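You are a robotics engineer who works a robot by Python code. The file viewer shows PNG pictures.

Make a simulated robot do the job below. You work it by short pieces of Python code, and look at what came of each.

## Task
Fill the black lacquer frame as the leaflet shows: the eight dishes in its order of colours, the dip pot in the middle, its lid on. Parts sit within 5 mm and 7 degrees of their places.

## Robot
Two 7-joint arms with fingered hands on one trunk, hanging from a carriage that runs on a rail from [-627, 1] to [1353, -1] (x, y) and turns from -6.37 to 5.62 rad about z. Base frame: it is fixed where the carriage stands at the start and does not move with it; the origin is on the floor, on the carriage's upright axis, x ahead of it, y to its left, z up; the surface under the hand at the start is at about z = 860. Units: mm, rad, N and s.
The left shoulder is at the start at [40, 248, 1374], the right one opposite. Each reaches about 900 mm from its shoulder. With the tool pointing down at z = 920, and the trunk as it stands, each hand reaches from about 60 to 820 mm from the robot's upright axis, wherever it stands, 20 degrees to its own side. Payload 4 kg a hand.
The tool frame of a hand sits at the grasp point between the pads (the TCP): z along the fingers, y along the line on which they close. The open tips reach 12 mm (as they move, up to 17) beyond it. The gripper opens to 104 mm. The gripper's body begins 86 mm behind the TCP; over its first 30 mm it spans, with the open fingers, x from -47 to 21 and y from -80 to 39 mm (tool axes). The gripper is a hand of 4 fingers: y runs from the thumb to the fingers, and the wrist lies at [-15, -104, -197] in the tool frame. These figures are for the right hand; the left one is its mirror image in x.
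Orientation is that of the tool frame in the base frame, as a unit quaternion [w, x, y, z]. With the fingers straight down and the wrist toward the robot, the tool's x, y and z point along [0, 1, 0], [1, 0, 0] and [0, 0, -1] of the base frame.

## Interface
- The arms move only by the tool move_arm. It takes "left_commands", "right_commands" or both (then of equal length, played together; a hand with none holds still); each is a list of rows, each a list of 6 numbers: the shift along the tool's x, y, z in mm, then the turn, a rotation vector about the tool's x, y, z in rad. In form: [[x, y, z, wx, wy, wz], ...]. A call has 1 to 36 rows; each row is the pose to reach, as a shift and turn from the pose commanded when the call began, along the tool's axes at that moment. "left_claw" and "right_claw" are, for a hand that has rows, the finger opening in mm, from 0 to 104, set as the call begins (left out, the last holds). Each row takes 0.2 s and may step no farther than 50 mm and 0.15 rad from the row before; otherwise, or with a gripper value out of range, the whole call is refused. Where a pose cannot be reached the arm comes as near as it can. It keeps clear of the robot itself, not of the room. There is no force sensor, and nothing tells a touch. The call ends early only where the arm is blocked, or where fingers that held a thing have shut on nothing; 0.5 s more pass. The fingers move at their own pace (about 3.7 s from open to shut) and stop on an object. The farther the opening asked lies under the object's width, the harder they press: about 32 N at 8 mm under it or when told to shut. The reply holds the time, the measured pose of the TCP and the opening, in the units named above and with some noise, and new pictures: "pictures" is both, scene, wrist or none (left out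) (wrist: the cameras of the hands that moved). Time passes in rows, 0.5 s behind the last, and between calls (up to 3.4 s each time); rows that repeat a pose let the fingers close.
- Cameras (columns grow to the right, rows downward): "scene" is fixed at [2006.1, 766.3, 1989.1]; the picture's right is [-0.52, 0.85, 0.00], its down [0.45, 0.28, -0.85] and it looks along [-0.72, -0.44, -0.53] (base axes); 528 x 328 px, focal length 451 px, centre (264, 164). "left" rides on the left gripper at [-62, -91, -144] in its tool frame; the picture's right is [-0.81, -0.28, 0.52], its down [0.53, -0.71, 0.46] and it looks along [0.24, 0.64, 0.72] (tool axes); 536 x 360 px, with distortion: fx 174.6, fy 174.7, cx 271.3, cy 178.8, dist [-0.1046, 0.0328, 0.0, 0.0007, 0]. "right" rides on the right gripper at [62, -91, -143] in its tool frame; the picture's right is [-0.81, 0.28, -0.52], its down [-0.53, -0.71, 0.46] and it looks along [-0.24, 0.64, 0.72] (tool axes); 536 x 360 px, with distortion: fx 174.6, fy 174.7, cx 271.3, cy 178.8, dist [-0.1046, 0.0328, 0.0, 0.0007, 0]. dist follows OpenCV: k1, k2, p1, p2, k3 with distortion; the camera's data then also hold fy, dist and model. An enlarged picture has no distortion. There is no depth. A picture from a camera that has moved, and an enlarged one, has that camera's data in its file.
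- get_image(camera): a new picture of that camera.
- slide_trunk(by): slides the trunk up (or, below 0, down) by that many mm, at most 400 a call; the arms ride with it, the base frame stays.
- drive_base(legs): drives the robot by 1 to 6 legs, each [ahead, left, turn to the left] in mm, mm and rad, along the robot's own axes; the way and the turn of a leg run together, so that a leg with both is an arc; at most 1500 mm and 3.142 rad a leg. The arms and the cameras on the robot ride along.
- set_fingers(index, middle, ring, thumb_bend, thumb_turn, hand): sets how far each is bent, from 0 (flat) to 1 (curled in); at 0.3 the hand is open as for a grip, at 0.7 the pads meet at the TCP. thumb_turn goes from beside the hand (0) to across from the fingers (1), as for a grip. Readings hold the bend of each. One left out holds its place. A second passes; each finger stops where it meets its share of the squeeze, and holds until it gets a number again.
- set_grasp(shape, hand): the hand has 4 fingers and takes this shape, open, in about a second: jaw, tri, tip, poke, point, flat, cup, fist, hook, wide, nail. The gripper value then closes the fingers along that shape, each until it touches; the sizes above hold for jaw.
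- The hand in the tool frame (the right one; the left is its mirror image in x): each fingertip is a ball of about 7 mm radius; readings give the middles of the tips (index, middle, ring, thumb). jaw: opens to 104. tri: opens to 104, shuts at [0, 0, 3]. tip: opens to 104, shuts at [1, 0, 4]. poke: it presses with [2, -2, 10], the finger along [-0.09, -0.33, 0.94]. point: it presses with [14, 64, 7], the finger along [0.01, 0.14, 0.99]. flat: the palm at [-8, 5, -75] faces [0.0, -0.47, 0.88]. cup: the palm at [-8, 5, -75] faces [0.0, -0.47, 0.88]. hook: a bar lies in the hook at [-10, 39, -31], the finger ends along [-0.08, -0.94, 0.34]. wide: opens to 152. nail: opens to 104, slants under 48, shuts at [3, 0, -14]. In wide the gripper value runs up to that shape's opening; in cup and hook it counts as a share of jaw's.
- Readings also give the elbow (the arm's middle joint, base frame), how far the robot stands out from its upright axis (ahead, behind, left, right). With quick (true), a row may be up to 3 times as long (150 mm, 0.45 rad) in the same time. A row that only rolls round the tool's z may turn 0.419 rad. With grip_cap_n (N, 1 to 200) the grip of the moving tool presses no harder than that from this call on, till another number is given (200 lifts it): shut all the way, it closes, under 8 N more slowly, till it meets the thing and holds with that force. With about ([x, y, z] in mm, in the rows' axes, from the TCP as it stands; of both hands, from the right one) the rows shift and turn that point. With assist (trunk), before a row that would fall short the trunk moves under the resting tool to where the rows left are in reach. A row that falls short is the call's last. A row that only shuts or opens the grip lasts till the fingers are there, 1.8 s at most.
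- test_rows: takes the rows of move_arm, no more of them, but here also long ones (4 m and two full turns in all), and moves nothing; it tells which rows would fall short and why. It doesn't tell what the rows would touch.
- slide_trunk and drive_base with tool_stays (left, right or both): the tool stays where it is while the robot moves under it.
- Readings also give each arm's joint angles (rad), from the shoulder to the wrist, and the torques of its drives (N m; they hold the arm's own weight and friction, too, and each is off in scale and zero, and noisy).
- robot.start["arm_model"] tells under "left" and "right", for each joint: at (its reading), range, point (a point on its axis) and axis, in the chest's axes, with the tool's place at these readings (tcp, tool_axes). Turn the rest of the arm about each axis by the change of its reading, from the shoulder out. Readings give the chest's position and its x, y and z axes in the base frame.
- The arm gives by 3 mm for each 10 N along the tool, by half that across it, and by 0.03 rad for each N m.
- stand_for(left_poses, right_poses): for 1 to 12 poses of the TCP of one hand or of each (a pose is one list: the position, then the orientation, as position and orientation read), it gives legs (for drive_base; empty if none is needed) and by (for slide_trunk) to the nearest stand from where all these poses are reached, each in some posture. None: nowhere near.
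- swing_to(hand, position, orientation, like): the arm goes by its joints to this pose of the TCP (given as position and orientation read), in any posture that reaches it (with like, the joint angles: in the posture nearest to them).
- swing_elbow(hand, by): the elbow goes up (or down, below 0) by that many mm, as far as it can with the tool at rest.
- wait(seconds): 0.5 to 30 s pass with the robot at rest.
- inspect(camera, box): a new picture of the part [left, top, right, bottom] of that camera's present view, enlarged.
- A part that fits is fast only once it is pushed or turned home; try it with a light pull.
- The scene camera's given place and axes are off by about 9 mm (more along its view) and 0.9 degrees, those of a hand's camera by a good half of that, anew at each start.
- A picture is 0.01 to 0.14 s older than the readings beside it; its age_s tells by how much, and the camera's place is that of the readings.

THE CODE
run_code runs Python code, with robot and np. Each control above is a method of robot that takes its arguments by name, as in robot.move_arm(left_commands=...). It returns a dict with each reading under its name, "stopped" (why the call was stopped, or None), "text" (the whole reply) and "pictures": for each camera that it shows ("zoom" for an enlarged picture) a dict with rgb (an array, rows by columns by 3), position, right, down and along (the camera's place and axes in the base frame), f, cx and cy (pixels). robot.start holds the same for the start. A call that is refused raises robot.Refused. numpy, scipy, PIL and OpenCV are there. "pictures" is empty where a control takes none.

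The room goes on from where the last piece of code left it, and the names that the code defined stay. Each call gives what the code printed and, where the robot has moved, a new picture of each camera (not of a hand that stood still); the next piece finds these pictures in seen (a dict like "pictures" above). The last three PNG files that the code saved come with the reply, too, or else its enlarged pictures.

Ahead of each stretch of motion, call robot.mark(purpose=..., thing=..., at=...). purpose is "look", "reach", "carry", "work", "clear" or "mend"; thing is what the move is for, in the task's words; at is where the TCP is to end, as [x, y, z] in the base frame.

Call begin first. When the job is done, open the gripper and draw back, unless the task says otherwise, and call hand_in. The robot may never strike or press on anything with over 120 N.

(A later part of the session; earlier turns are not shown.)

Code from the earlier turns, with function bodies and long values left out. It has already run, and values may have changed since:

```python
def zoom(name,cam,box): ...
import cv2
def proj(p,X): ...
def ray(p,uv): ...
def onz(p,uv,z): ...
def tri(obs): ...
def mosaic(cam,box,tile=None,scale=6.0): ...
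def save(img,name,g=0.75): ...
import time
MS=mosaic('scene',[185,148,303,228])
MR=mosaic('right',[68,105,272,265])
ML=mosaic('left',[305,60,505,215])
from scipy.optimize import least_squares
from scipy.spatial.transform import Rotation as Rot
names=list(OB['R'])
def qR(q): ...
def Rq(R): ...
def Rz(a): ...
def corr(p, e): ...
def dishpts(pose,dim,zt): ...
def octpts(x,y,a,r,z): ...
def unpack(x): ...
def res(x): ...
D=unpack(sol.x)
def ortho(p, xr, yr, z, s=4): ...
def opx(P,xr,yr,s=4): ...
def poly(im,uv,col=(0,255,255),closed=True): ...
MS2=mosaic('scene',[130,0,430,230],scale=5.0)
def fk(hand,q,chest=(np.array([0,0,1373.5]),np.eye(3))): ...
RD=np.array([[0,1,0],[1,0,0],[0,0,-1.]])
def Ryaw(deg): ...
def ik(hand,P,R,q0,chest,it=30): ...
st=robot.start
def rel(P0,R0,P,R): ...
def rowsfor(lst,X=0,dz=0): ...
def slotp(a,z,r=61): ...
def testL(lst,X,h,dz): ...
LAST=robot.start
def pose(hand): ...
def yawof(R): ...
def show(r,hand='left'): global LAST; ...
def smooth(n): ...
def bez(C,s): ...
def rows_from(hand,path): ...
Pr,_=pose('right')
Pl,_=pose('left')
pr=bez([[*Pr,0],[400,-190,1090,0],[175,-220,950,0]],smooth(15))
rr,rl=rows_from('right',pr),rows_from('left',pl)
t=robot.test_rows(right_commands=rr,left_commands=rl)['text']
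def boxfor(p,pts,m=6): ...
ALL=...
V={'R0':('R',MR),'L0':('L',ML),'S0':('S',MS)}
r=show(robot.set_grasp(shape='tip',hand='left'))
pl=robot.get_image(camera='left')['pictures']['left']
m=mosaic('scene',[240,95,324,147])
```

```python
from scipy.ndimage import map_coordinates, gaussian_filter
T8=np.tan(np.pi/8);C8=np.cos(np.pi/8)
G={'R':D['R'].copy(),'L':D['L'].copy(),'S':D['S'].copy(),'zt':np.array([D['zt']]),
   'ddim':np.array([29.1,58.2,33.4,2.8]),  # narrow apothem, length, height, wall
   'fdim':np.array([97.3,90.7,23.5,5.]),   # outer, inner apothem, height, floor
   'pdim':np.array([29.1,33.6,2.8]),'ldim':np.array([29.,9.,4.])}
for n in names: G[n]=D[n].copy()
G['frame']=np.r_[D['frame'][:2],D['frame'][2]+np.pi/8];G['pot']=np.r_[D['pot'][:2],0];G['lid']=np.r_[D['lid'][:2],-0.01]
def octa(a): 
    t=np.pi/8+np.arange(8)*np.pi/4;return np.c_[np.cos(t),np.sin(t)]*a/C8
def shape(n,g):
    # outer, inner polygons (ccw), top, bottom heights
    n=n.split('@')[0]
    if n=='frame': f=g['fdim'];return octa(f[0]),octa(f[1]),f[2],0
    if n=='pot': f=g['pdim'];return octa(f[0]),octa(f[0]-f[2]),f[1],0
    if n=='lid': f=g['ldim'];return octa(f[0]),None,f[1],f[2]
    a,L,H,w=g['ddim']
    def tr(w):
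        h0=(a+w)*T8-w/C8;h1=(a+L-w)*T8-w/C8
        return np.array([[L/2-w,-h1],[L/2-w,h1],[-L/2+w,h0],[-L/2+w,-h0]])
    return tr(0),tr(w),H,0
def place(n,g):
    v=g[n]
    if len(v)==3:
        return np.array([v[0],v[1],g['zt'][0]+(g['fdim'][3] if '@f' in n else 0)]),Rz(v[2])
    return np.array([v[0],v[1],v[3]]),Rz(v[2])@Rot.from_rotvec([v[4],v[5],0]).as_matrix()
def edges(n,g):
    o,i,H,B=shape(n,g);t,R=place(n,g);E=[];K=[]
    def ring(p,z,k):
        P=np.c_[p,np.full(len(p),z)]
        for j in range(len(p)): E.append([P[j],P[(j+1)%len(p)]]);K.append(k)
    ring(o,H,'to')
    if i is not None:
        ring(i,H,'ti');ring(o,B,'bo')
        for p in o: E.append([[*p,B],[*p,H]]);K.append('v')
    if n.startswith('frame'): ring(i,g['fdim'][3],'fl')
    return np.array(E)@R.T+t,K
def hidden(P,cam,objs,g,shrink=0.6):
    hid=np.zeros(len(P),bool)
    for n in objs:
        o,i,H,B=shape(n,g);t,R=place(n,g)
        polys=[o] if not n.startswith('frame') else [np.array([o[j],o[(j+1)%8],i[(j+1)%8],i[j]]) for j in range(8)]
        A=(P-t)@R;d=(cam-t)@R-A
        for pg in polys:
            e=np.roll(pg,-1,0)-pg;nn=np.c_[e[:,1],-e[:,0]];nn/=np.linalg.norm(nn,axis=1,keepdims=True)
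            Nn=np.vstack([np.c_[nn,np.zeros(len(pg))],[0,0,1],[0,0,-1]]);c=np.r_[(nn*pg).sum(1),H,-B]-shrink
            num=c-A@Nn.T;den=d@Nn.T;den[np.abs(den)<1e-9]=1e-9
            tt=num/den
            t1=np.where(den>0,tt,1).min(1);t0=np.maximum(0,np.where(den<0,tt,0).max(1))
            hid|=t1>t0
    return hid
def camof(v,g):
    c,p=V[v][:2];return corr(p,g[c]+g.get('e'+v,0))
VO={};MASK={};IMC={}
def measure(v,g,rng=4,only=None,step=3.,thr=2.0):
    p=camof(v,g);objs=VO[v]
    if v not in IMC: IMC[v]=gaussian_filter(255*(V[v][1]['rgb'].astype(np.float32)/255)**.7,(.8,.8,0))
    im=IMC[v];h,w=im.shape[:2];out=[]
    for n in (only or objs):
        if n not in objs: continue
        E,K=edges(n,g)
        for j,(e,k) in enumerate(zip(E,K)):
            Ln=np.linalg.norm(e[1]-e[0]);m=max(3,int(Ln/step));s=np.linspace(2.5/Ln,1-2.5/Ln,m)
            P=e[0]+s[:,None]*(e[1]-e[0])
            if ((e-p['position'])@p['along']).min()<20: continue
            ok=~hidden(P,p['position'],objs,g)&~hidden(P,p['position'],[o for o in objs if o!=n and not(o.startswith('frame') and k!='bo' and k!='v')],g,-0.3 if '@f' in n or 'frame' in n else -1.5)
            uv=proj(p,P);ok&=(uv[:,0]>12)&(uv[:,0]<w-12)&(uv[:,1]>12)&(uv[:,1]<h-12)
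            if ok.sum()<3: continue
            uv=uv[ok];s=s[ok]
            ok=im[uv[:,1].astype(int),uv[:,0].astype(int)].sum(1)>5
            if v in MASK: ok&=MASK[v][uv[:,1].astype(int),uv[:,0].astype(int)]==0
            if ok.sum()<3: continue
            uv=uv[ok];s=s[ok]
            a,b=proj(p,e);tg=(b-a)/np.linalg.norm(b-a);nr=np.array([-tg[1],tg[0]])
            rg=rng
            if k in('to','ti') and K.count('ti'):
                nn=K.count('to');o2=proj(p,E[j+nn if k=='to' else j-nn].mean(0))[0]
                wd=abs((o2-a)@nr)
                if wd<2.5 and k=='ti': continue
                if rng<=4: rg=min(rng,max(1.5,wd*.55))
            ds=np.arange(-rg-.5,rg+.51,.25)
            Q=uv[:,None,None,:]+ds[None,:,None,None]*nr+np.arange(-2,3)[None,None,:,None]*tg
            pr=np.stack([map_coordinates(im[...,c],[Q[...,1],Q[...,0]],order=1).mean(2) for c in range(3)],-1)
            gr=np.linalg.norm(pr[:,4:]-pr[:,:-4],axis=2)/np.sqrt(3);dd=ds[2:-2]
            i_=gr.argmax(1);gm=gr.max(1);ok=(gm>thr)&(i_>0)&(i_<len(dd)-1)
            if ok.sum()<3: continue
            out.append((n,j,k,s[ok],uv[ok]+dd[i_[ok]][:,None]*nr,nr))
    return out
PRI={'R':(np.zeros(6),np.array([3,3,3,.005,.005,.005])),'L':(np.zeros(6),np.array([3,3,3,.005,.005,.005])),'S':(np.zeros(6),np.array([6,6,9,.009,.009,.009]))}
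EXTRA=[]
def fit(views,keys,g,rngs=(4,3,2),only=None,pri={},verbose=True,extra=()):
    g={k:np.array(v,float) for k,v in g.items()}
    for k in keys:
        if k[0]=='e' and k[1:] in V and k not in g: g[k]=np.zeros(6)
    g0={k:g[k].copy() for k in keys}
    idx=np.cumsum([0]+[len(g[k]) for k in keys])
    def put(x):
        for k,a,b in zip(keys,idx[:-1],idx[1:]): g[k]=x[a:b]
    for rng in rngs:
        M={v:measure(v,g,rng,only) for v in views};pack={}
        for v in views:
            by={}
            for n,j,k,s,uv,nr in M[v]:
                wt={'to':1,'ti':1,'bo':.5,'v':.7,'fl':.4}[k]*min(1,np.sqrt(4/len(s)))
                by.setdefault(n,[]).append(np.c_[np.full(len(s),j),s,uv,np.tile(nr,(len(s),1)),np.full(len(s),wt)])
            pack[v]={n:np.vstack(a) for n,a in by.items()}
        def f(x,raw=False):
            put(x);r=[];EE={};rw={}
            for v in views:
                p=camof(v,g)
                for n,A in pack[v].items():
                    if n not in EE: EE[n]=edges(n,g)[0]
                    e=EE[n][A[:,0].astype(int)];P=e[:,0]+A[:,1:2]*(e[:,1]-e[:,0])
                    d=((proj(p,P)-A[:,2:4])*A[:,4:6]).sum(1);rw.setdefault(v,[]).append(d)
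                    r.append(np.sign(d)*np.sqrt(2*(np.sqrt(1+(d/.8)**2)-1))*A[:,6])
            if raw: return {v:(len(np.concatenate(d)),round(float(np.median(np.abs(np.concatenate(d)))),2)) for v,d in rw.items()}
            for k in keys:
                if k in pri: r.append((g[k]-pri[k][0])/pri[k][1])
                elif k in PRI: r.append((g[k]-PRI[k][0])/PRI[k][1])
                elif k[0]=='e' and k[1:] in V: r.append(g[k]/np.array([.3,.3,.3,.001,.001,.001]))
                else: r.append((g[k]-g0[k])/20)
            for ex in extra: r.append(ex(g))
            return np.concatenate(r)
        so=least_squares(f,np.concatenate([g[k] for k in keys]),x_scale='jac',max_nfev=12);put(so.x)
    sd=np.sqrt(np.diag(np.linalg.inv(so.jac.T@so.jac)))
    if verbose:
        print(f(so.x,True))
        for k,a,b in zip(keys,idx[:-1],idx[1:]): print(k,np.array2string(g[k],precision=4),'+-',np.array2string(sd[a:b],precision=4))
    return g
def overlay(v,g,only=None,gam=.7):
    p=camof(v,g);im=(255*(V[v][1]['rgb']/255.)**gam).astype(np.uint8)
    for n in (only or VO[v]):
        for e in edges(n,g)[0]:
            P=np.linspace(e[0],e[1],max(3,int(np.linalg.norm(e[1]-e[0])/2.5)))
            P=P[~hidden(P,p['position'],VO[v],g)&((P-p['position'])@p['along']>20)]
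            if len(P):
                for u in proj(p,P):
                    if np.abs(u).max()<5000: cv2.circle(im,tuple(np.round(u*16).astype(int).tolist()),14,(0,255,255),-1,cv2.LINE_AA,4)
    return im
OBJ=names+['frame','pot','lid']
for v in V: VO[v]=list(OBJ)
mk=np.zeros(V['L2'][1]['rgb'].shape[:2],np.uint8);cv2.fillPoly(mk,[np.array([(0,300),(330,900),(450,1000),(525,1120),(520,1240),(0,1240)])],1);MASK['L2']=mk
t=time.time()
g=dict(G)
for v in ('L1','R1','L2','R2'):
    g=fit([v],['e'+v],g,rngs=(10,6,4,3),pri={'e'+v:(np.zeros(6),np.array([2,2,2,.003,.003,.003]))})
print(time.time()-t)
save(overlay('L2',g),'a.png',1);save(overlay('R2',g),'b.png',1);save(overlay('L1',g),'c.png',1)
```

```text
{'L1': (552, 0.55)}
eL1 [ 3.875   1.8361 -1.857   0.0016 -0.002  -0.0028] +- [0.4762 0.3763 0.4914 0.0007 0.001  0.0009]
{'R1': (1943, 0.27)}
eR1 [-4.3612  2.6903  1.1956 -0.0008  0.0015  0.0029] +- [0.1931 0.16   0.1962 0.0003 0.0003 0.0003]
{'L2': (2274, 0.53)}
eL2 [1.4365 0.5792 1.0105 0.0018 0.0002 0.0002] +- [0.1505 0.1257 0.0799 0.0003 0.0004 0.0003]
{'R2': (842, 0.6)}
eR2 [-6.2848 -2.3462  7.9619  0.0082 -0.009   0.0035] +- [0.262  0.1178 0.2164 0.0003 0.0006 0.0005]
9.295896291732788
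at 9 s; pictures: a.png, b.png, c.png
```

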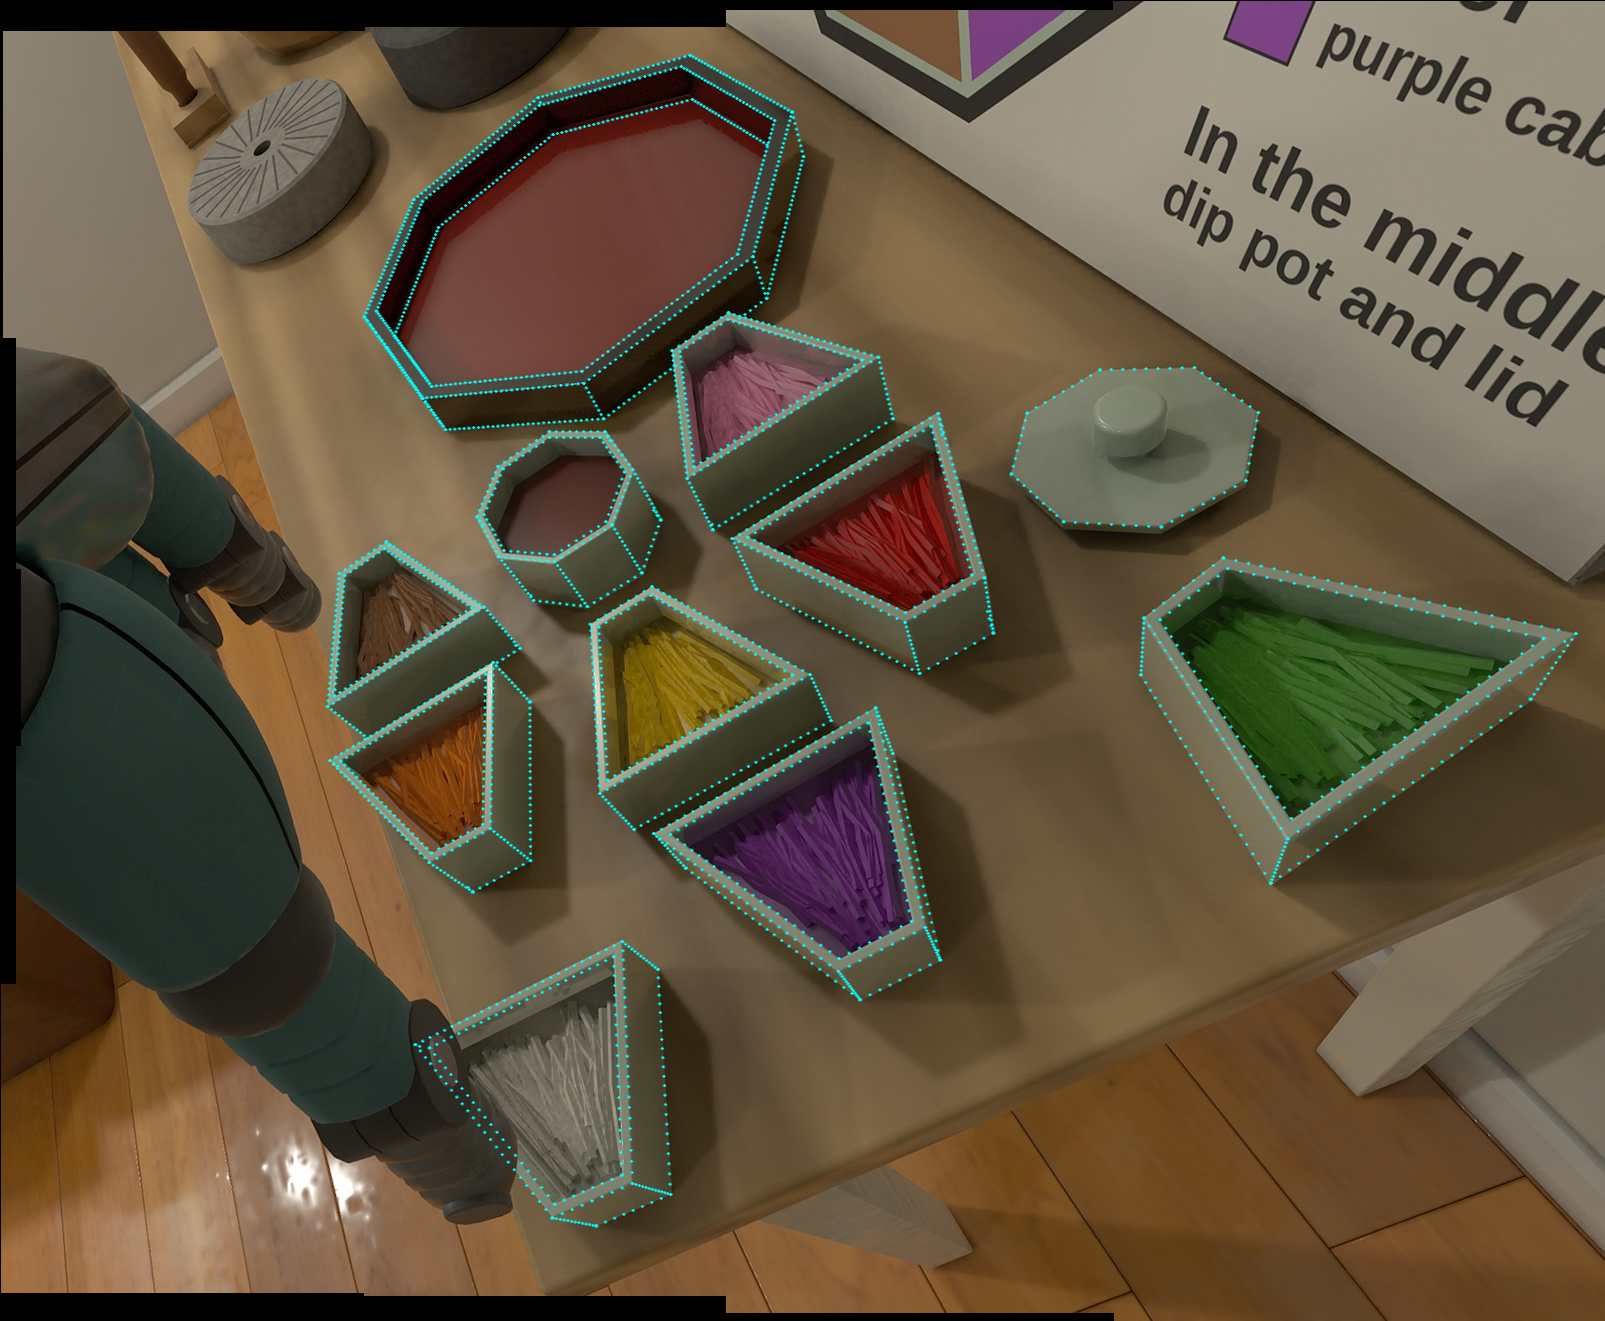

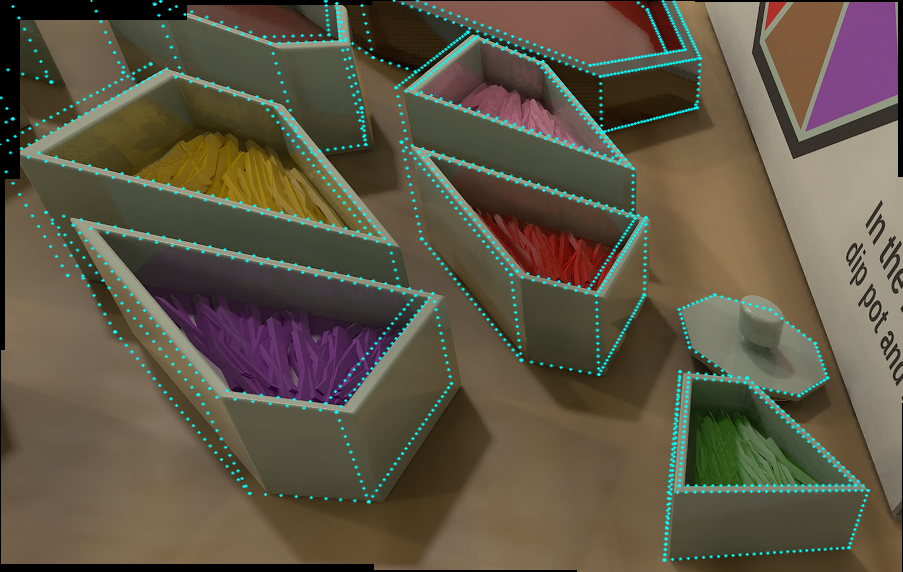

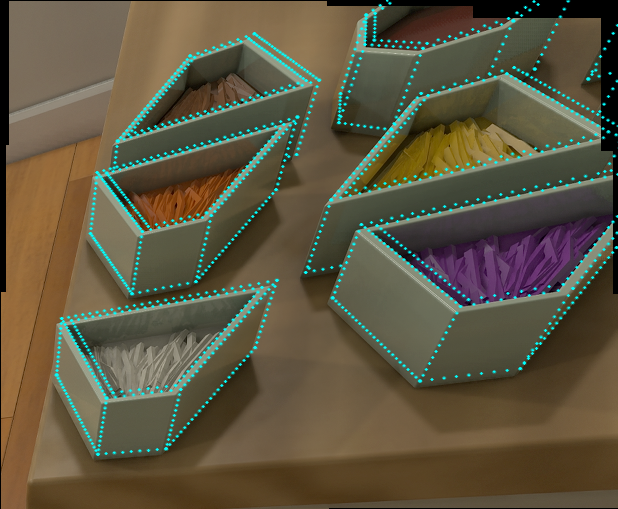

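```python
def corners(n,g):
    o,i,H,B=shape(n,g);t,R=place(n,g)
    o=o[[1,0,3,2]] if len(o)==4 else o   # W+,W-,N-,N+
    return np.vstack([np.c_[o,np.full(len(o),H)],np.c_[o,np.full(len(o),B)]])@R.T+t
def seed(v,g,pts):
    def f(e):
        g['e'+v]=e;p=camof(v,g)
        return np.r_[np.concatenate([proj(p,corners(n,g)[i])[0]-uv for n,i,uv in pts]),e/np.array([5,5,5,.005,.005,.005])]
    so=least_squares(f,np.zeros(6),x_scale='jac');g['e'+v]=so.x;print(v,so.x,np.abs(so.fun).max())
seed('R2',g,[('purple',0,(70,219)),('purple',1,(444,297)),('purple',2,(354,413)),('purple',3,(222,397)),('purple',6,(384,501)),('red',2,(604,295)),('red',0,(412,147)),('green',0,(868,489)),('green',1,(674,491)),('yellow',1,(21,153)),('pink',2,(474,35))])
seed('L1',g,[('white',0,(57,323)),('white',1,(264,289)),('white',2,(172,396)),('white',3,(101,405)),('orange',0,(93,177)),('orange',1,(287,122)),('purple',3,(453,314)),('purple',0,(357,231)),('purple',2,(565,295)),('brown',3,(243,40)),('yellow',2,(417,97))])
keys=['R','L','S','zt','ddim','fdim','pdim','ldim']+OBJ+['e'+v for v in V if v!='S0']
t=time.time()
g1=fit(list(V),keys,g,rngs=(4,3,2));print(time.time()-t)
```

```text
R2 [-5.154 -1.682  0.371  0.002 -0.005  0.   ] 2.2178143459124158
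L1 [ 6.254 -2.633 -1.38   0.002 -0.002  0.002] 5.5374220598747
{'R0': (2388, 0.25), 'L0': (2356, 0.24), 'S0': (1794, 0.24), 'L1': (1035, 0.24), 'R1': (1925, 0.24), 'L2': (2292, 0.26), 'R2': (1249, 0.26)}
R [-2.832   2.0925 -4.8266 -0.0011 -0.0051  0.0006] +- [1.1043 0.9942 1.4903 0.0009 0.0009 0.001 ]
L [ 2.3123  5.8934 -7.0334  0.0016 -0.0028 -0.0069] +- [1.1174 1.0252 1.5038 0.0009 0.0009 0.001 ]
S [ 2.5219  5.1262 19.6023  0.0016 -0.0048 -0.0003] +- [2.6455 2.189  2.7201 0.0007 0.0012 0.0008]
zt [853.2519] +- [2.0495]
ddim [29.0263 58.1429 33.6675  2.7007] +- [0.0431 0.0679 0.0753 0.0158]
fdim [97.0562 90.445  23.53    7.271 ] +- [0.1195 0.1164 0.0934 0.2733]
pdim [29.4278 33.6738  2.6633] +- [0.0421 0.0842 0.0421]
ldim [28.8422  9.557   4.    ] +- [ 0.0432  0.1104 20.    ]
white [504.2388 -29.489   -0.02  ] +- [0.5429 0.5405 0.0016]
orange [614.6708 -31.5125  -0.0158] +- [0.606  0.6198 0.0018]
purple [ 528.0995 -125.3625    0.0147] +- [0.5126 0.5168 0.0015]
red [ 605.3476 -194.1905   -0.0018] +- [0.5474 0.5669 0.0016]
brown [695.8897 -37.8957  -3.1424] +- [0.6646 0.6864 0.0021]
yellow [ 605.8577 -115.9498    3.1392] +- [0.5675 0.5808 0.0017]
pink [ 695.5863 -194.3945    3.1399] +- [0.6219 0.6475 0.002 ]
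green [ 517.0641 -243.3239   -2.9679] +- [0.4838 0.4975 0.0015]
frame [ 847.5841 -183.2306    0.0736] +- [0.7779 0.7954 0.0014]
pot [ 695.786  -116.1808   -0.0037] +- [0.6378 0.6583 0.0024]
lid [ 604.1855 -268.5753   -0.0035] +- [0.5485 0.5729 0.0047]
eR0 [ 0.4788  0.1557 -0.6036  0.      0.0003 -0.0005] +- [0.2713 0.2772 0.2189 0.0006 0.0007 0.0006]
eL0 [-0.1363  0.2571 -0.3503 -0.0011  0.0006 -0.0004] +- [0.2268 0.2181 0.2199 0.0006 0.0006 0.0006]
eL1 [ 0.2602 -1.0915  0.2168  0.0011 -0.0005 -0.0006] +- [0.2612 0.2547 0.2564 0.0006 0.0007 0.0007]
eR1 [-0.7515  0.958   0.2314 -0.0015  0.0006  0.0011] +- [0.2558 0.2554 0.2276 0.0006 0.0006 0.0006]
eL2 [-0.1008  0.8933  0.0632  0.     -0.0002  0.0007] +- [0.2324 0.2227 0.222  0.0006 0.0007 0.0006]
eR2 [ 0.2443 -1.0928  0.3239  0.0014 -0.0011 -0.0006] +- [0.2523 0.2504 0.2359 0.0006 0.0007 0.0006]
24.437670946121216
at 9 s; pictures: none, as the robot has not moved
```

```python
def tipsw(r,hand='left'):
    return np.array(r[hand+'_position'])+np.array(r[hand+'_fingertips'])@qR(r[hand+'_orientation']).T
def ball(p,C,rad=7,n=40):
    d=C-p['position'];L=np.linalg.norm(d);d/=L;a=np.cross(d,[.1,.2,1]);a/=np.linalg.norm(a);b=np.cross(d,a)
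    t=np.linspace(0,2*np.pi,n,endpoint=False)[:,None]
    return proj(p,C+rad*(np.cos(t)*a+np.sin(t)*b))
def crop(v,gs,C,half=110,out=440,gam=.55,Cs=None):
    p=camof(v,gs[0]);u=proj(p,C)[0];s=out/2/half
    M=np.array([[s,0,out/2-s*u[0]],[0,s,out/2-s*u[1]]])
    im=cv2.warpAffine((255*(V[v][1]['rgb']/255.)**gam).astype(np.uint8),M,(out,out),flags=cv2.INTER_CUBIC)
    for g_,col in zip(gs,[(0,255,255),(255,0,0),(255,255,0)]):
        for c in (Cs if Cs is not None else [C]): poly(im,ball(camof(v,g_),c)*s+M[:,2],col)
    return im
TP={'L2':tipsw(LAST)};RD2=LAST
gz={'L':np.zeros(6),'R':np.zeros(6),'S':np.zeros(6)}
V['S2']=('S',MS2);V['S3']=('S',mosaic('scene',[240,110,324,162]))
row1=[crop('L2',[g1,G,gz],TP['L2'][i],h) for i,h in ((0,110),(3,150),(1,110))]
row2=[crop('S2',[g1,G,gz],tipsw(st,h)[[0,3]].mean(0),70,Cs=tipsw(st,h)) for h in ('left','right')]+[crop('S3',[g1,G,gz],TP['L2'][[0,3]].mean(0),80,Cs=TP['L2'][[0,3]])]
save(np.vstack([np.hstack(row1),np.hstack(row2)]),'a.png',1)
```

```text
at 9 s; pictures: a.png
```

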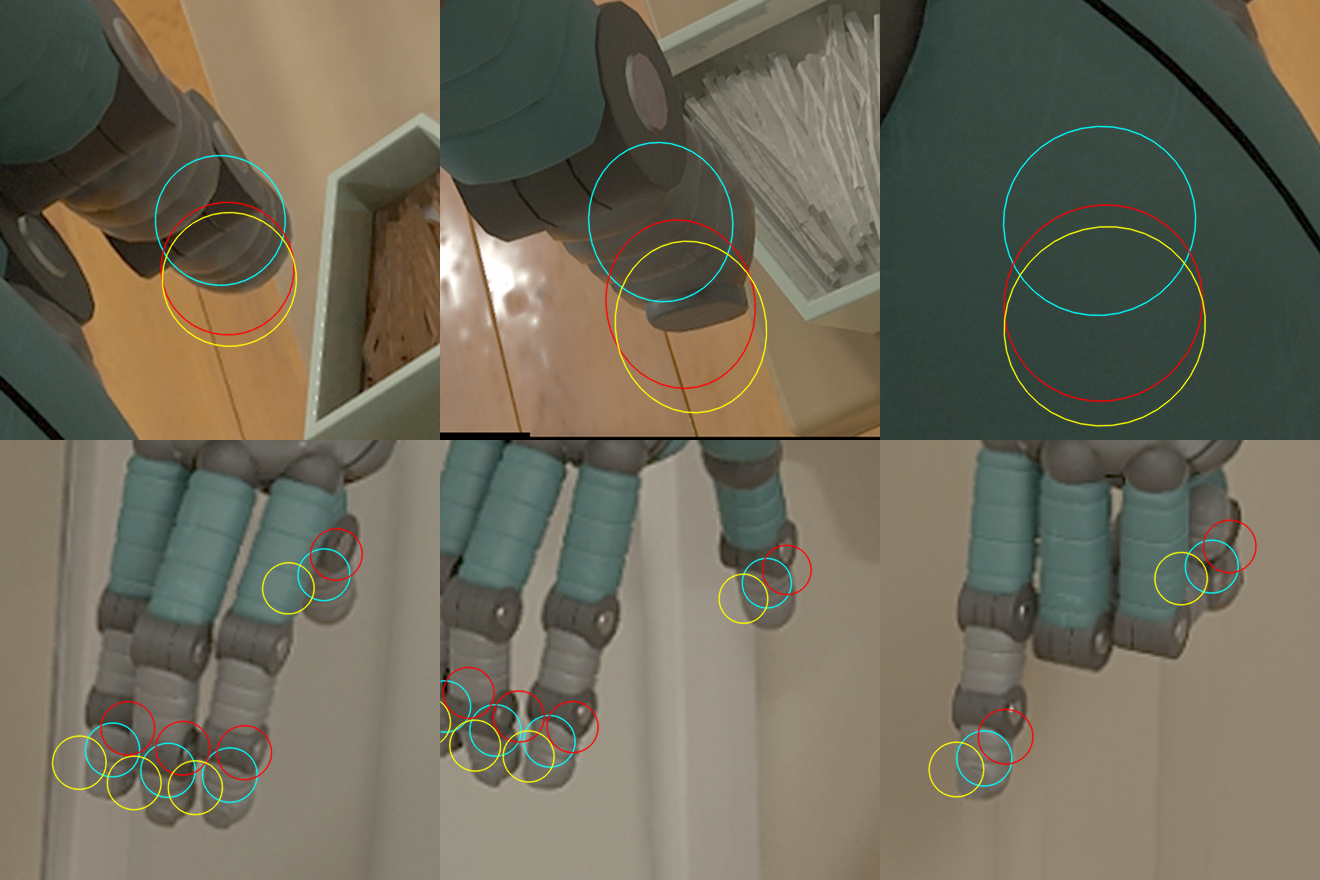

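```python
TIPOBS=[]
def addtip(v,C,duv,sig,gref): TIPOBS.append((v,np.array(C),proj(camof(v,gref),C)[0]+np.array(duv),sig))
addtip('L2',TP['L2'][0],(4,3.5),1.5,g1);addtip('L2',TP['L2'][3],(15.7,21),2,g1)
addtip('S2',tipsw(st,'left')[2],(-1.6,8),1.5,g1);addtip('S2',tipsw(st,'left')[3],(1,7.3),1.5,g1)
addtip('S2',tipsw(st,'right')[0],(-1,7),1.5,g1);addtip('S2',tipsw(st,'right')[3],(.6,6.7),1.5,g1)
addtip('S3',TP['L2'][0],(-.7,5.1),1.5,g1);addtip('S3',TP['L2'][3],(1,6.2),1.5,g1)
def tipres(g):
    return np.concatenate([(proj(corr(V[v][1],g[V[v][0]]),C)[0]-uv)/s for v,C,uv,s in TIPOBS])
views=['R0','L0','S0','L1','R1','L2','R2']
EP=lambda vs,a=.7,b=.0015:{'e'+v:(np.zeros(6),np.array([a,a,a,b,b,b])) for v in vs}
g2=fit(views,keys,g1,rngs=(2,),pri=EP(views),extra=[tipres])
print(tipres(g2))
row1=[crop('L2',[g2],TP['L2'][i],h) for i,h in ((0,110),(3,150),(1,110))]
row2=[crop('S2',[g2],tipsw(st,h)[[0,3]].mean(0),70,Cs=tipsw(st,h)) for h in ('left','right')]+[crop('S3',[g2],TP['L2'][[0,3]].mean(0),80,Cs=TP['L2'][[0,3]])]
save(np.vstack([np.hstack(row1),np.hstack(row2)]),'a.png',1)
```

```text
{'R0': (2404, 0.25), 'L0': (2376, 0.25), 'S0': (1826, 0.22), 'L1': (1035, 0.21), 'R1': (1974, 0.21), 'L2': (2328, 0.25), 'R2': (1248, 0.27)}
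R [-1.5446  0.0576 -7.2842 -0.0017 -0.0043  0.0013] +- [0.6076 0.6153 0.5737 0.0011 0.0011 0.0013]
L [ 0.2687  4.5194 -7.5182  0.0017 -0.0014 -0.0062] +- [0.2719 0.3145 0.487  0.0011 0.0011 0.0012]
S [ 0.7204  0.7354 19.3519  0.001  -0.0038 -0.0001] +- [2.6214 1.4235 3.0075 0.0007 0.0013 0.0009]
zt [857.1677] +- [0.572]
ddim [28.9778 58.0521 33.6065  2.6941] +- [0.051  0.086  0.0809 0.0159]
fdim [96.933  90.3274 23.5027  7.8935] +- [0.1458 0.1399 0.0968 0.2121]
pdim [29.3833 33.6214  2.6642] +- [0.0495 0.0898 0.0421]
ldim [28.801   9.5442  4.    ] +- [ 0.0506  0.1104 20.    ]
white [504.3308 -29.4382  -0.021 ] +- [0.4469 0.3945 0.0018]
orange [614.5701 -31.5947  -0.0169] +- [0.5334 0.463  0.0019]
purple [ 528.0639 -125.1703    0.0133] +- [0.4823 0.4063 0.0016]
red [ 605.1295 -194.0047   -0.0029] +- [0.5712 0.4832 0.0018]
brown [695.6456 -38.0636  -3.1433] +- [0.6181 0.534  0.0022]
yellow [ 605.7089 -115.8739    3.1381] +- [0.5394 0.4564 0.0019]
pink [ 695.2481 -194.3207    3.1387] +- [0.6567 0.5606 0.0021]
green [ 516.9217 -242.9615   -2.9691] +- [0.5428 0.4611 0.0017]
frame [ 847.064  -183.3691    0.0723] +- [0.8289 0.7123 0.0016]
pot [ 695.4911 -116.22     -0.0049] +- [0.6283 0.5344 0.0025]
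lid [ 603.906  -268.2984   -0.0039] +- [0.6204 0.532  0.0047]
eR0 [ 0.4283  0.3174 -0.7463 -0.0001  0.0005 -0.0007] +- [0.4767 0.4857 0.4288 0.0009 0.0009 0.0009]
eL0 [-0.0986  0.1068 -1.828  -0.0003  0.     -0.0007] +- [0.4263 0.3739 0.4052 0.0009 0.0009 0.0009]
eL1 [ 0.5678 -2.1112 -0.713   0.0016 -0.0005 -0.0006] +- [0.4669 0.4888 0.4771 0.0009 0.001  0.0009]
eR1 [-0.8731  0.6388  0.3646 -0.0013  0.0006  0.0015] +- [0.5128 0.5086 0.4556 0.0009 0.0009 0.0009]
eL2 [-0.2693  1.0095 -1.6568  0.0011 -0.0005  0.0003] +- [0.4178 0.3808 0.4091 0.0009 0.0009 0.0009]
eR2 [ 0.3608 -0.953  -0.0149  0.0013 -0.0015 -0.0007] +- [0.4679 0.4573 0.4639 0.0009 0.0009 0.0009]
[ 2.27   4.773 -2.115 -3.487  1.009 -2.558 -0.812 -2.273  0.552 -2.051 -0.581 -2.005  0.39  -0.193 -0.834 -1.106]
at 9 s; pictures: a.png
```

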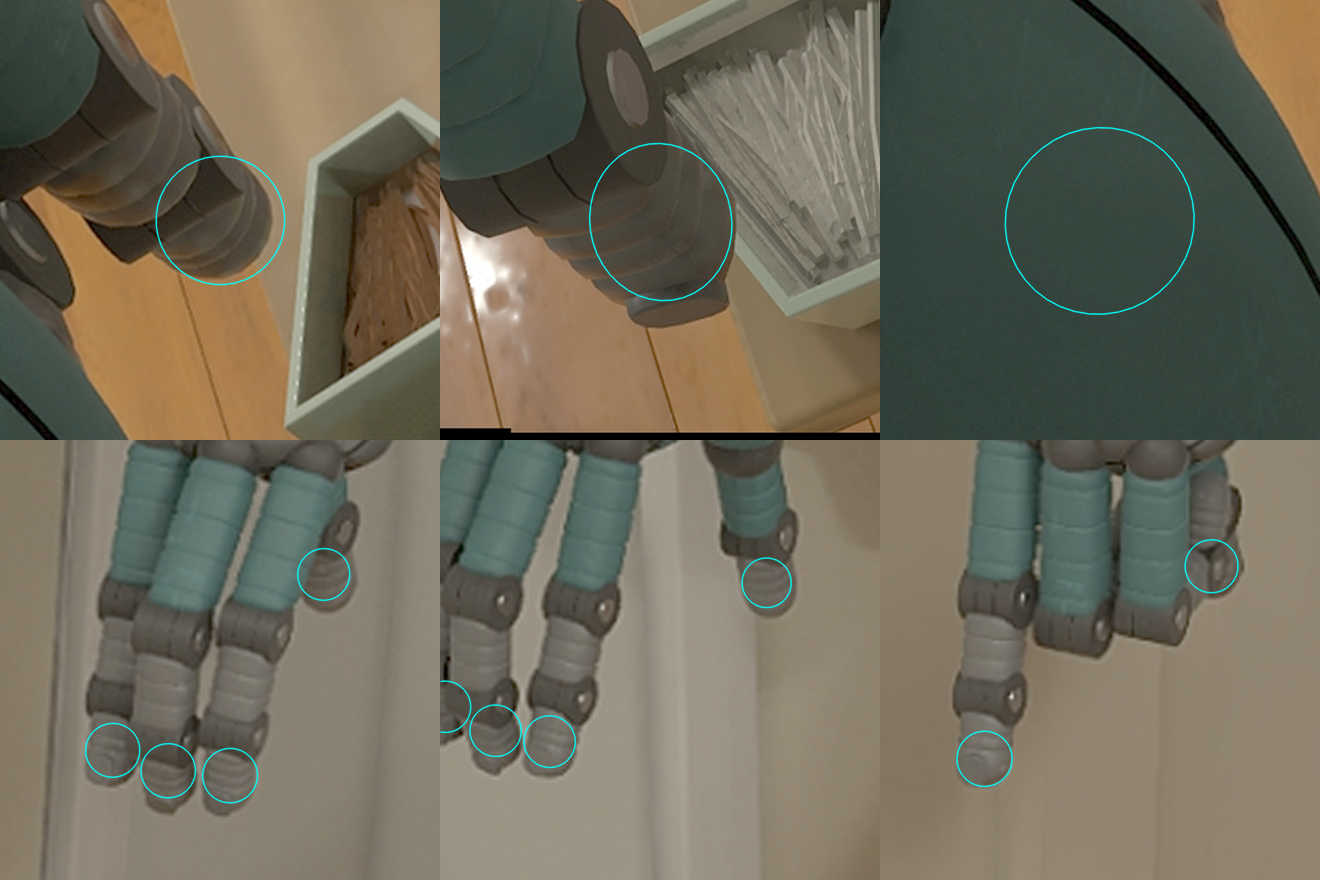

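```python
YAW=[0.]
def curyaw():
    y=yawof(pose('left')[1]);y+=360*np.round((YAW[0]-y)/360);return y
def run(path,claw=None,cap=None,check=True):
    rows=rows_from('left',path)
    if check:
        t=robot.test_rows(left_commands=rows)['text']
        if 'fall short' in t: raise RuntimeError(t)
    kw={}
    if claw is not None: kw['left_claw']=claw
    if cap is not None: kw['grip_cap_n']=cap
    r=robot.move_arm(left_commands=rows,**kw);YAW[0]=path[-1][3];show(r)
    if r['stopped']: raise RuntimeError(r['text'])
    return r
def go(ctrl,claw=None,cap=None,vmax=35,nmin=3):
    C=[[*pose('left')[0],curyaw()]]+[list(c) for c in ctrl]
    for n in range(nmin,37):
        path=bez(C,smooth(n));d=np.diff(np.vstack([C[0],path]),axis=0)
        if np.linalg.norm(d[:,:3],axis=1).max()<=vmax and np.abs(d[:,3]).max()<8.4: break
    return run(path,claw,cap)
r=go([[505,-30,980,-1],[505,-29.5,925,-1.2]],claw=76,vmax=28)
RDS={}
def snapL(v,box=(215,60,470,320),scale=5):
    V[v]=('L',mosaic('left',list(box),tile=(90,60),scale=scale));RDS[v]=LAST;VO[v]=list(OBJ)
snapL('L3')
save(overlay('L3',g2),'a.png',1)
V['S4']=('S',mosaic('scene',[250,140,334,192]));VO['S4']=list(OBJ)
T=tipsw(LAST)
save(np.hstack([crop('L3',[g2],T[i],h) for i,h in ((0,90),(3,120))]+[crop('S4',[g2],T[[0,3]].mean(0),80,Cs=T[[0,3]])]),'b.png',1)
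```

```text
t 10.8 stop None left [505.6 -30.9 927.3] yaw -1.05 z [-0.    -0.003 -1.   ] gap 75.9
  q [-0.644, 0.309, -0.883, 2.044, -0.962, -1.518, 1.772] elbow [463.7, 323.5, 1210.4] out [273.0, 302.0, 397.0, 402.0] chest [326.9, -0.7, 1473.9]
  tips [[-0.1, 44.8, 4.8], [8.5, -3.4, -46.9], [24.6, -6.8, -54.7], [-0.1, -45.7, 3.0]]
at 11 s; pictures: scene, left, a.png, b.png
```

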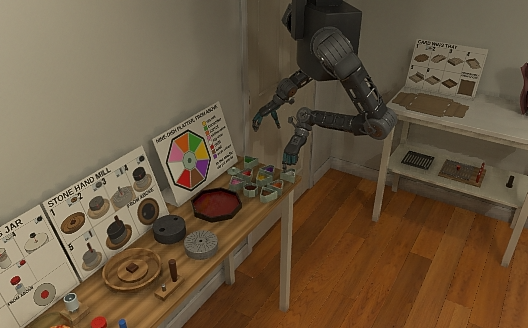

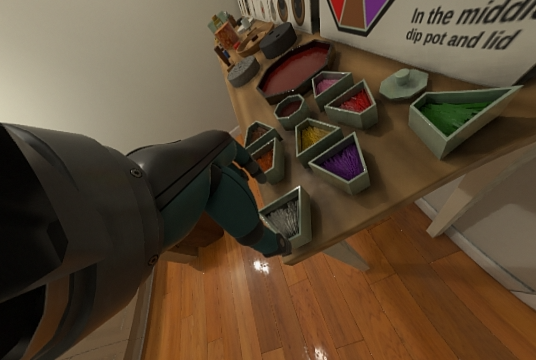

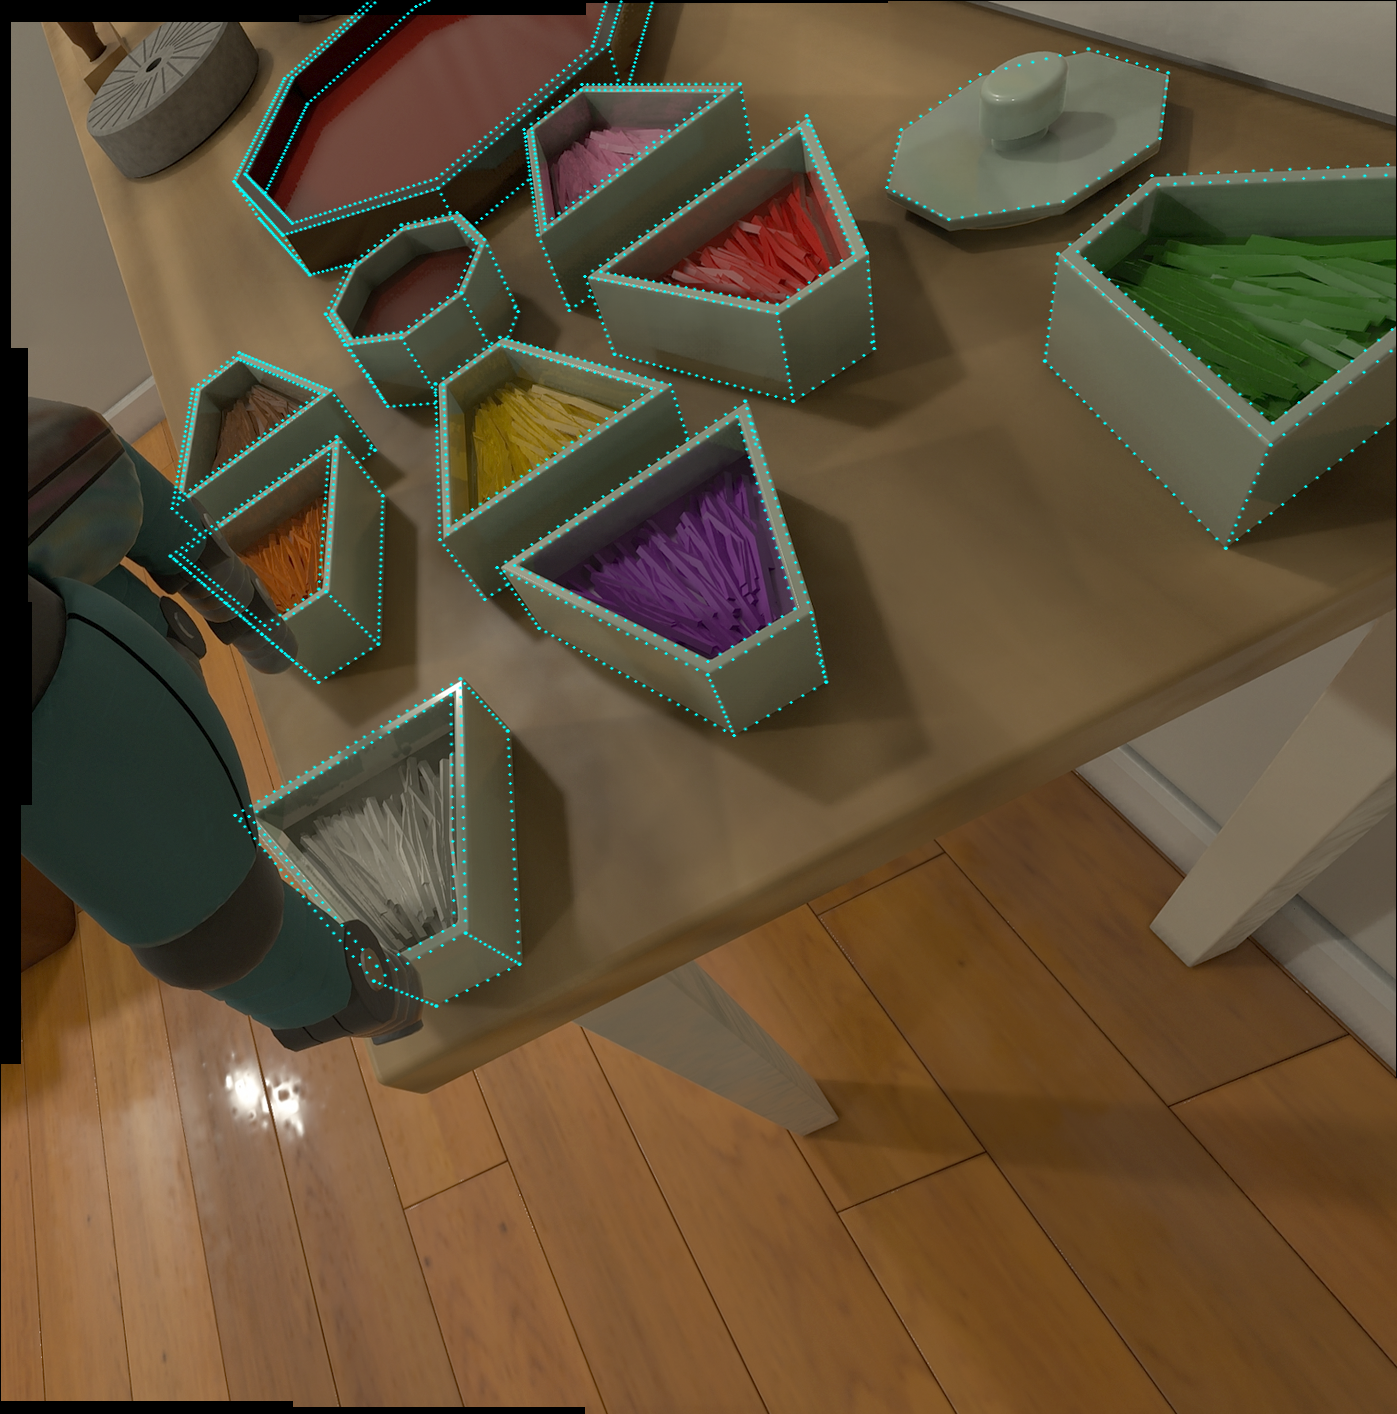

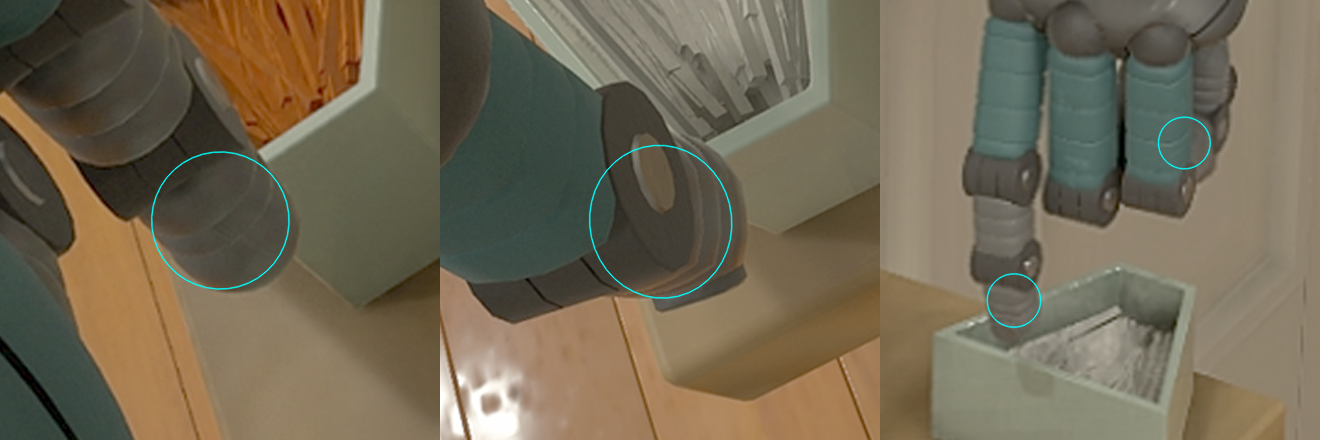

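```python
def corr(p,e):
    A=np.stack([p['right'],p['down'],p['along']],1)
    U,_,Vt=np.linalg.svd(A);A=U@Vt
    B=A@Rot.from_rotvec(e[3:6]).as_matrix()
    q=dict(p);q.update(position=p['position']+A@e[:3],right=B[:,0],down=B[:,1],along=B[:,2]);return q
def camof(v,g,own=True):
    c,p=V[v][:2];q=corr(p,g[c]+(g.get('e'+v,0) if own else 0))
    if 'k'+c in g:
        k=g['k'+c];q['cx']=p['cx']+k[1]*p['f'];q['cy']=p['cy']+k[2]*p['f'];q['f']=p['f']*(1+k[0])
    return q
p3=V['L3'][1]
HM=(np.array([(-300,200),(0,380),(90,400),(200,490),(300,620),(340,690),(320,720),(230,690),(265,830),(300,890),(380,900),(430,930),(440,1040),(280,1080),(-300,1080)],float)-[p3['cx'],p3['cy']])/p3['f']
def handmask(v):
    p=V[v][1];mk=np.zeros(p['rgb'].shape[:2],np.uint8);cv2.fillPoly(mk,[np.round(HM*p['f']+[p['cx'],p['cy']]).astype(np.int32)],1);MASK[v]=mk
handmask('L3')
views=['R0','L0','S0','L1','R1','L2','R2','L3']
g=dict(g2)
for c in 'RLS': g['k'+c]=np.zeros(3);PRI['k'+c]=(np.zeros(3),np.array([.007,.005,.005]))
g3=fit(views,keys+['eL3','kR','kL','kS'],g,rngs=(3,2),pri={**EP(views),'zt':(np.array([858.]),np.array([.5]))})
for v in ('L2','L3'):
    rd=RD2 if v=='L2' else RDS[v]
    print(qR(rd['left_orientation']).T@(V[v][1]['position']-rd['left_position']))
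save(np.hstack([crop('L3',[g2,g3],T[i],h) for i,h in ((0,90),(3,120))]+[crop('S4',[g2,g3],T[[0,3]].mean(0),80,Cs=T[[0,3]])]),'b.png',1)
```

```text
{'R0': (2404, 0.25), 'L0': (2413, 0.25), 'S0': (1830, 0.24), 'L1': (1039, 0.22), 'R1': (1985, 0.23), 'L2': (2341, 0.26), 'R2': (1248, 0.26), 'L3': (1803, 0.24)}
R [-0.5237 -0.1952 -6.6669 -0.0025 -0.0051  0.0017] +- [0.8038 0.8305 0.9728 0.0015 0.0015 0.0015]
L [  0.4555   3.2959 -10.7758   0.0047  -0.0037  -0.0057] +- [0.9909 0.8494 0.8385 0.0014 0.0014 0.0014]
S [-1.0891  0.5298  5.9085  0.001  -0.0028  0.0008] +- [3.5859 1.6309 7.2782 0.0043 0.0038 0.0011]
zt [857.7161] +- [0.487]
ddim [29.0004 58.0802 33.6509  2.6918] +- [0.0651 0.1154 0.091  0.0149]
fdim [96.9858 90.3965 23.5636  7.9626] +- [0.2017 0.191  0.0963 0.1934]
pdim [29.4216 33.6633  2.7008] +- [0.063  0.097  0.0385]
ldim [28.8322  9.5674  4.    ] +- [ 0.0628  0.1034 20.    ]
white [504.7567 -30.5107  -0.0222] +- [0.9402 0.9399 0.002 ]
orange [615.066  -32.776   -0.0178] +- [1.0546 1.0315 0.0021]
purple [ 528.4314 -126.3682    0.0127] +- [0.9172 0.8916 0.0019]
red [ 605.4937 -195.2839   -0.0039] +- [0.9902 0.9416 0.002 ]
brown [696.1764 -39.3176  -3.1445] +- [1.1561 1.1112 0.0023]
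yellow [ 606.1108 -117.1133    3.1373] +- [1.008  0.9679 0.0021]
pink [ 695.6789 -195.6501    3.1381] +- [1.112  1.0414 0.0023]
green [ 517.1927 -244.2298   -2.9701] +- [0.8902 0.8581 0.0019]
frame [ 847.6011 -184.8344    0.0712] +- [1.3522 1.2355 0.0019]
pot [ 695.969  -117.5196   -0.005 ] +- [1.1263 1.064  0.0026]
lid [ 604.2226 -269.6142   -0.0054] +- [0.9939 0.9444 0.0042]
eR0 [ 0.6326  0.6361 -0.6307 -0.      0.0004 -0.0005] +- [0.5584 0.5836 0.491  0.0009 0.001  0.0009]
eL0 [-0.0241  0.2232 -0.7375 -0.0007  0.0005 -0.0006] +- [0.431  0.3978 0.421  0.0008 0.0008 0.0008]
eL1 [ 0.6287 -1.4727 -0.0721  0.0009 -0.0004 -0.0001] +- [0.5551 0.5346 0.5195 0.0009 0.001  0.0009]
eR1 [-0.8842  0.7834  0.176  -0.0014  0.0005  0.0013] +- [0.5264 0.5345 0.4854 0.0009 0.0009 0.0009]
eL2 [-0.0562  1.1079 -0.4044  0.0007  0.      0.0004] +- [0.4085 0.4112 0.3919 0.0008 0.0008 0.0008]
eR2 [ 0.223  -1.4302  0.0918  0.0012 -0.0013 -0.0006] +- [0.5349 0.5329 0.5077 0.0009 0.001  0.0009]
eL3 [-0.5235  0.3211  0.6274 -0.0005 -0.0005 -0.0002] +- [0.4153 0.3883 0.4244 0.0008 0.0008 0.0008]
kR [-0.0015 -0.0016  0.0002] +- [0.0015 0.0013 0.001 ]
kL [ 0.0033 -0.0021 -0.0022] +- [0.0013 0.0012 0.001 ]
kS [0.0068 0.0007 0.0003] +- [0.0038 0.0036 0.0042]
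[ -63.739  -91.31  -144.921]
[ -63.608  -92.251 -142.123]
at 11 s; pictures: b.png
```

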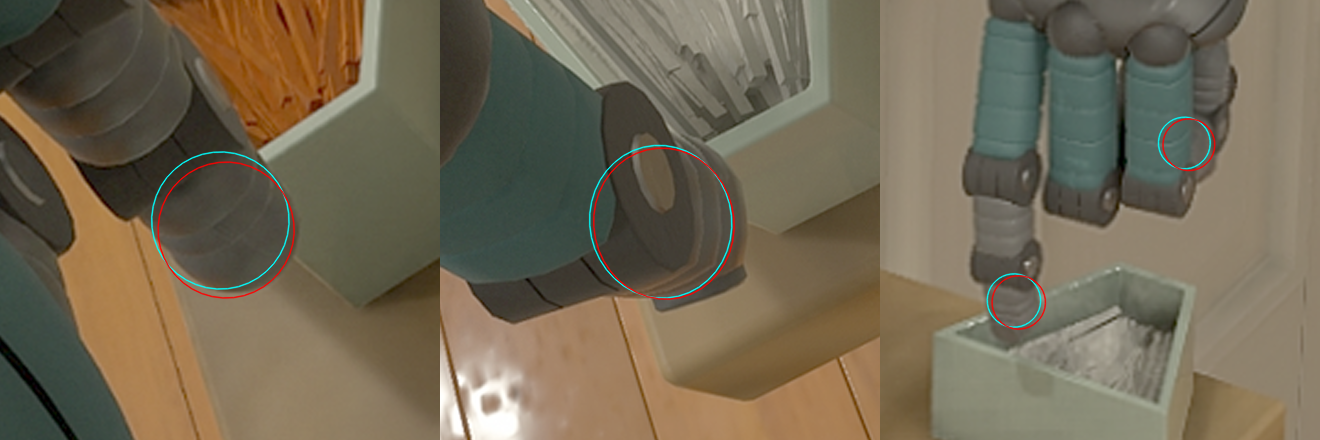

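```python
r=robot.get_image(camera='left');print(r.keys(),r['text'])
for i in range(3):
    p=robot.get_image(camera='left')['pictures']['left'];print(p['position'],p['right'],p['along'])
print(seen['left']['position'],V['L3'][1]['position'],LAST['left_bend'])
print(robot.test_rows(left_commands=[[0,0,0,0,0,0]])['text']);print(T)
print(qR(st['left_orientation']).T@(st['pictures']['left']['position']-st['left_position']))
```

```text
dict_keys(['stopped', 'text', 'taken', 'pictures']) taken
[ 412.2  -92.4 1069.6] [-0.29  -0.806 -0.516] [ 0.651  0.23  -0.724]
[ 412.2  -92.4 1069.6] [-0.29  -0.806 -0.516] [ 0.651  0.23  -0.724]
[ 412.2  -92.4 1069.6] [-0.29  -0.806 -0.516] [ 0.651  0.23  -0.724]
[ 412.2  -92.4 1069.6] [ 412.2  -92.4 1069.6] [0.41, 0.93, 0.95, 0.4, 0.99]
every row is in reach
left fingertips at the last pose, as now bent (base frame): [[549.0, -31.0, 923.0], [501.0, -21.0, 974.0], [498.0, -5.0, 982.0], [458.0, -29.0, 924.0]]
[[550.39  -31.837 922.501]
 [502.358 -22.206 974.176]
 [499.255  -6.025 981.93 ]
 [459.906 -30.169 924.299]]
[ -62.4  -90.9 -142.7]
at 11 s; pictures: scene
```

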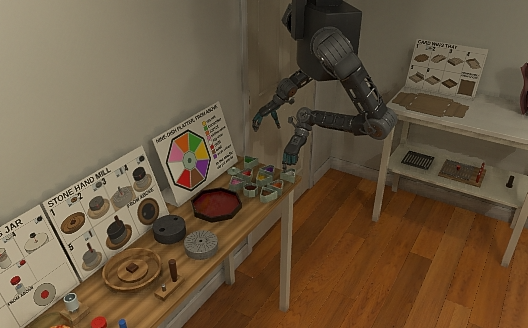

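```python
def camR(p):
    A=np.stack([p['right'],p['down'],p['along']],1);U,_,Vt=np.linalg.svd(A);return U@Vt
CT=RD.T@camR(st['pictures']['left']);CO=np.array([-62.5,-91,-142.7])
def toolof(p):
    R=camR(p)@CT.T;return p['position']-R@CO,R
def pose(hand):
    if hand=='left': return toolof(robot.get_image(camera='left')['pictures']['left'])
    return np.array(LAST[hand+'_position'],float),qR(LAST[hand+'_orientation'])
P,R=pose('left');print(P,yawof(R),R[:,2])
r=go([[505,-30.2,905,-1.25],[505,-30.2,891.5,-1.25]],vmax=14)
print(r['left_position'])
snapL('L4',(215,40,420,280));handmask('L4')
g=fit(['L4'],['eL4'],g3,rngs=(6,4,2),pri=EP(['L4'],1.5,.003))
save(overlay('L4',g),'a.png',1)
V['S5']=('S',mosaic('scene',[250,140,334,192]))
T=tipsw(LAST)
save(np.hstack([crop('L4',[g3],T[i],h) for i,h in ((0,90),(3,120))]+[crop('S5',[g3],T[[0,3]].mean(0),80,Cs=T[[0,3]])]),'b.png',1)
```

```text
[504.502 -31.977 926.842] -1.0950173386638098 [ 0.001 -0.002 -1.   ]
t 12.0 stop None left [504.662 -28.847 890.878] yaw -1.08 z [ 0.001 -0.001 -1.   ] gap 75.9
  q [-0.62, 0.291, -0.866, 1.925, -0.951, -1.45, 1.833] elbow [463.2, 317.5, 1204.9] out [273.0, 302.0, 392.0, 402.0] chest [326.8, -0.7, 1473.9]
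  tips [[-0.1, 44.8, 4.8], [8.5, -3.4, -46.9], [24.6, -6.8, -54.7], [-0.1, -45.7, 3.0]]
[505.1, -28.4, 890.4]
{'L4': (1605, 0.24)}
eL4 [ 1.1238  0.1848  0.5362 -0.0001  0.0006 -0.0001] +- [0.0821 0.0658 0.0787 0.0003 0.0003 0.0002]
at 12 s; pictures: scene, left, a.png, b.png
```

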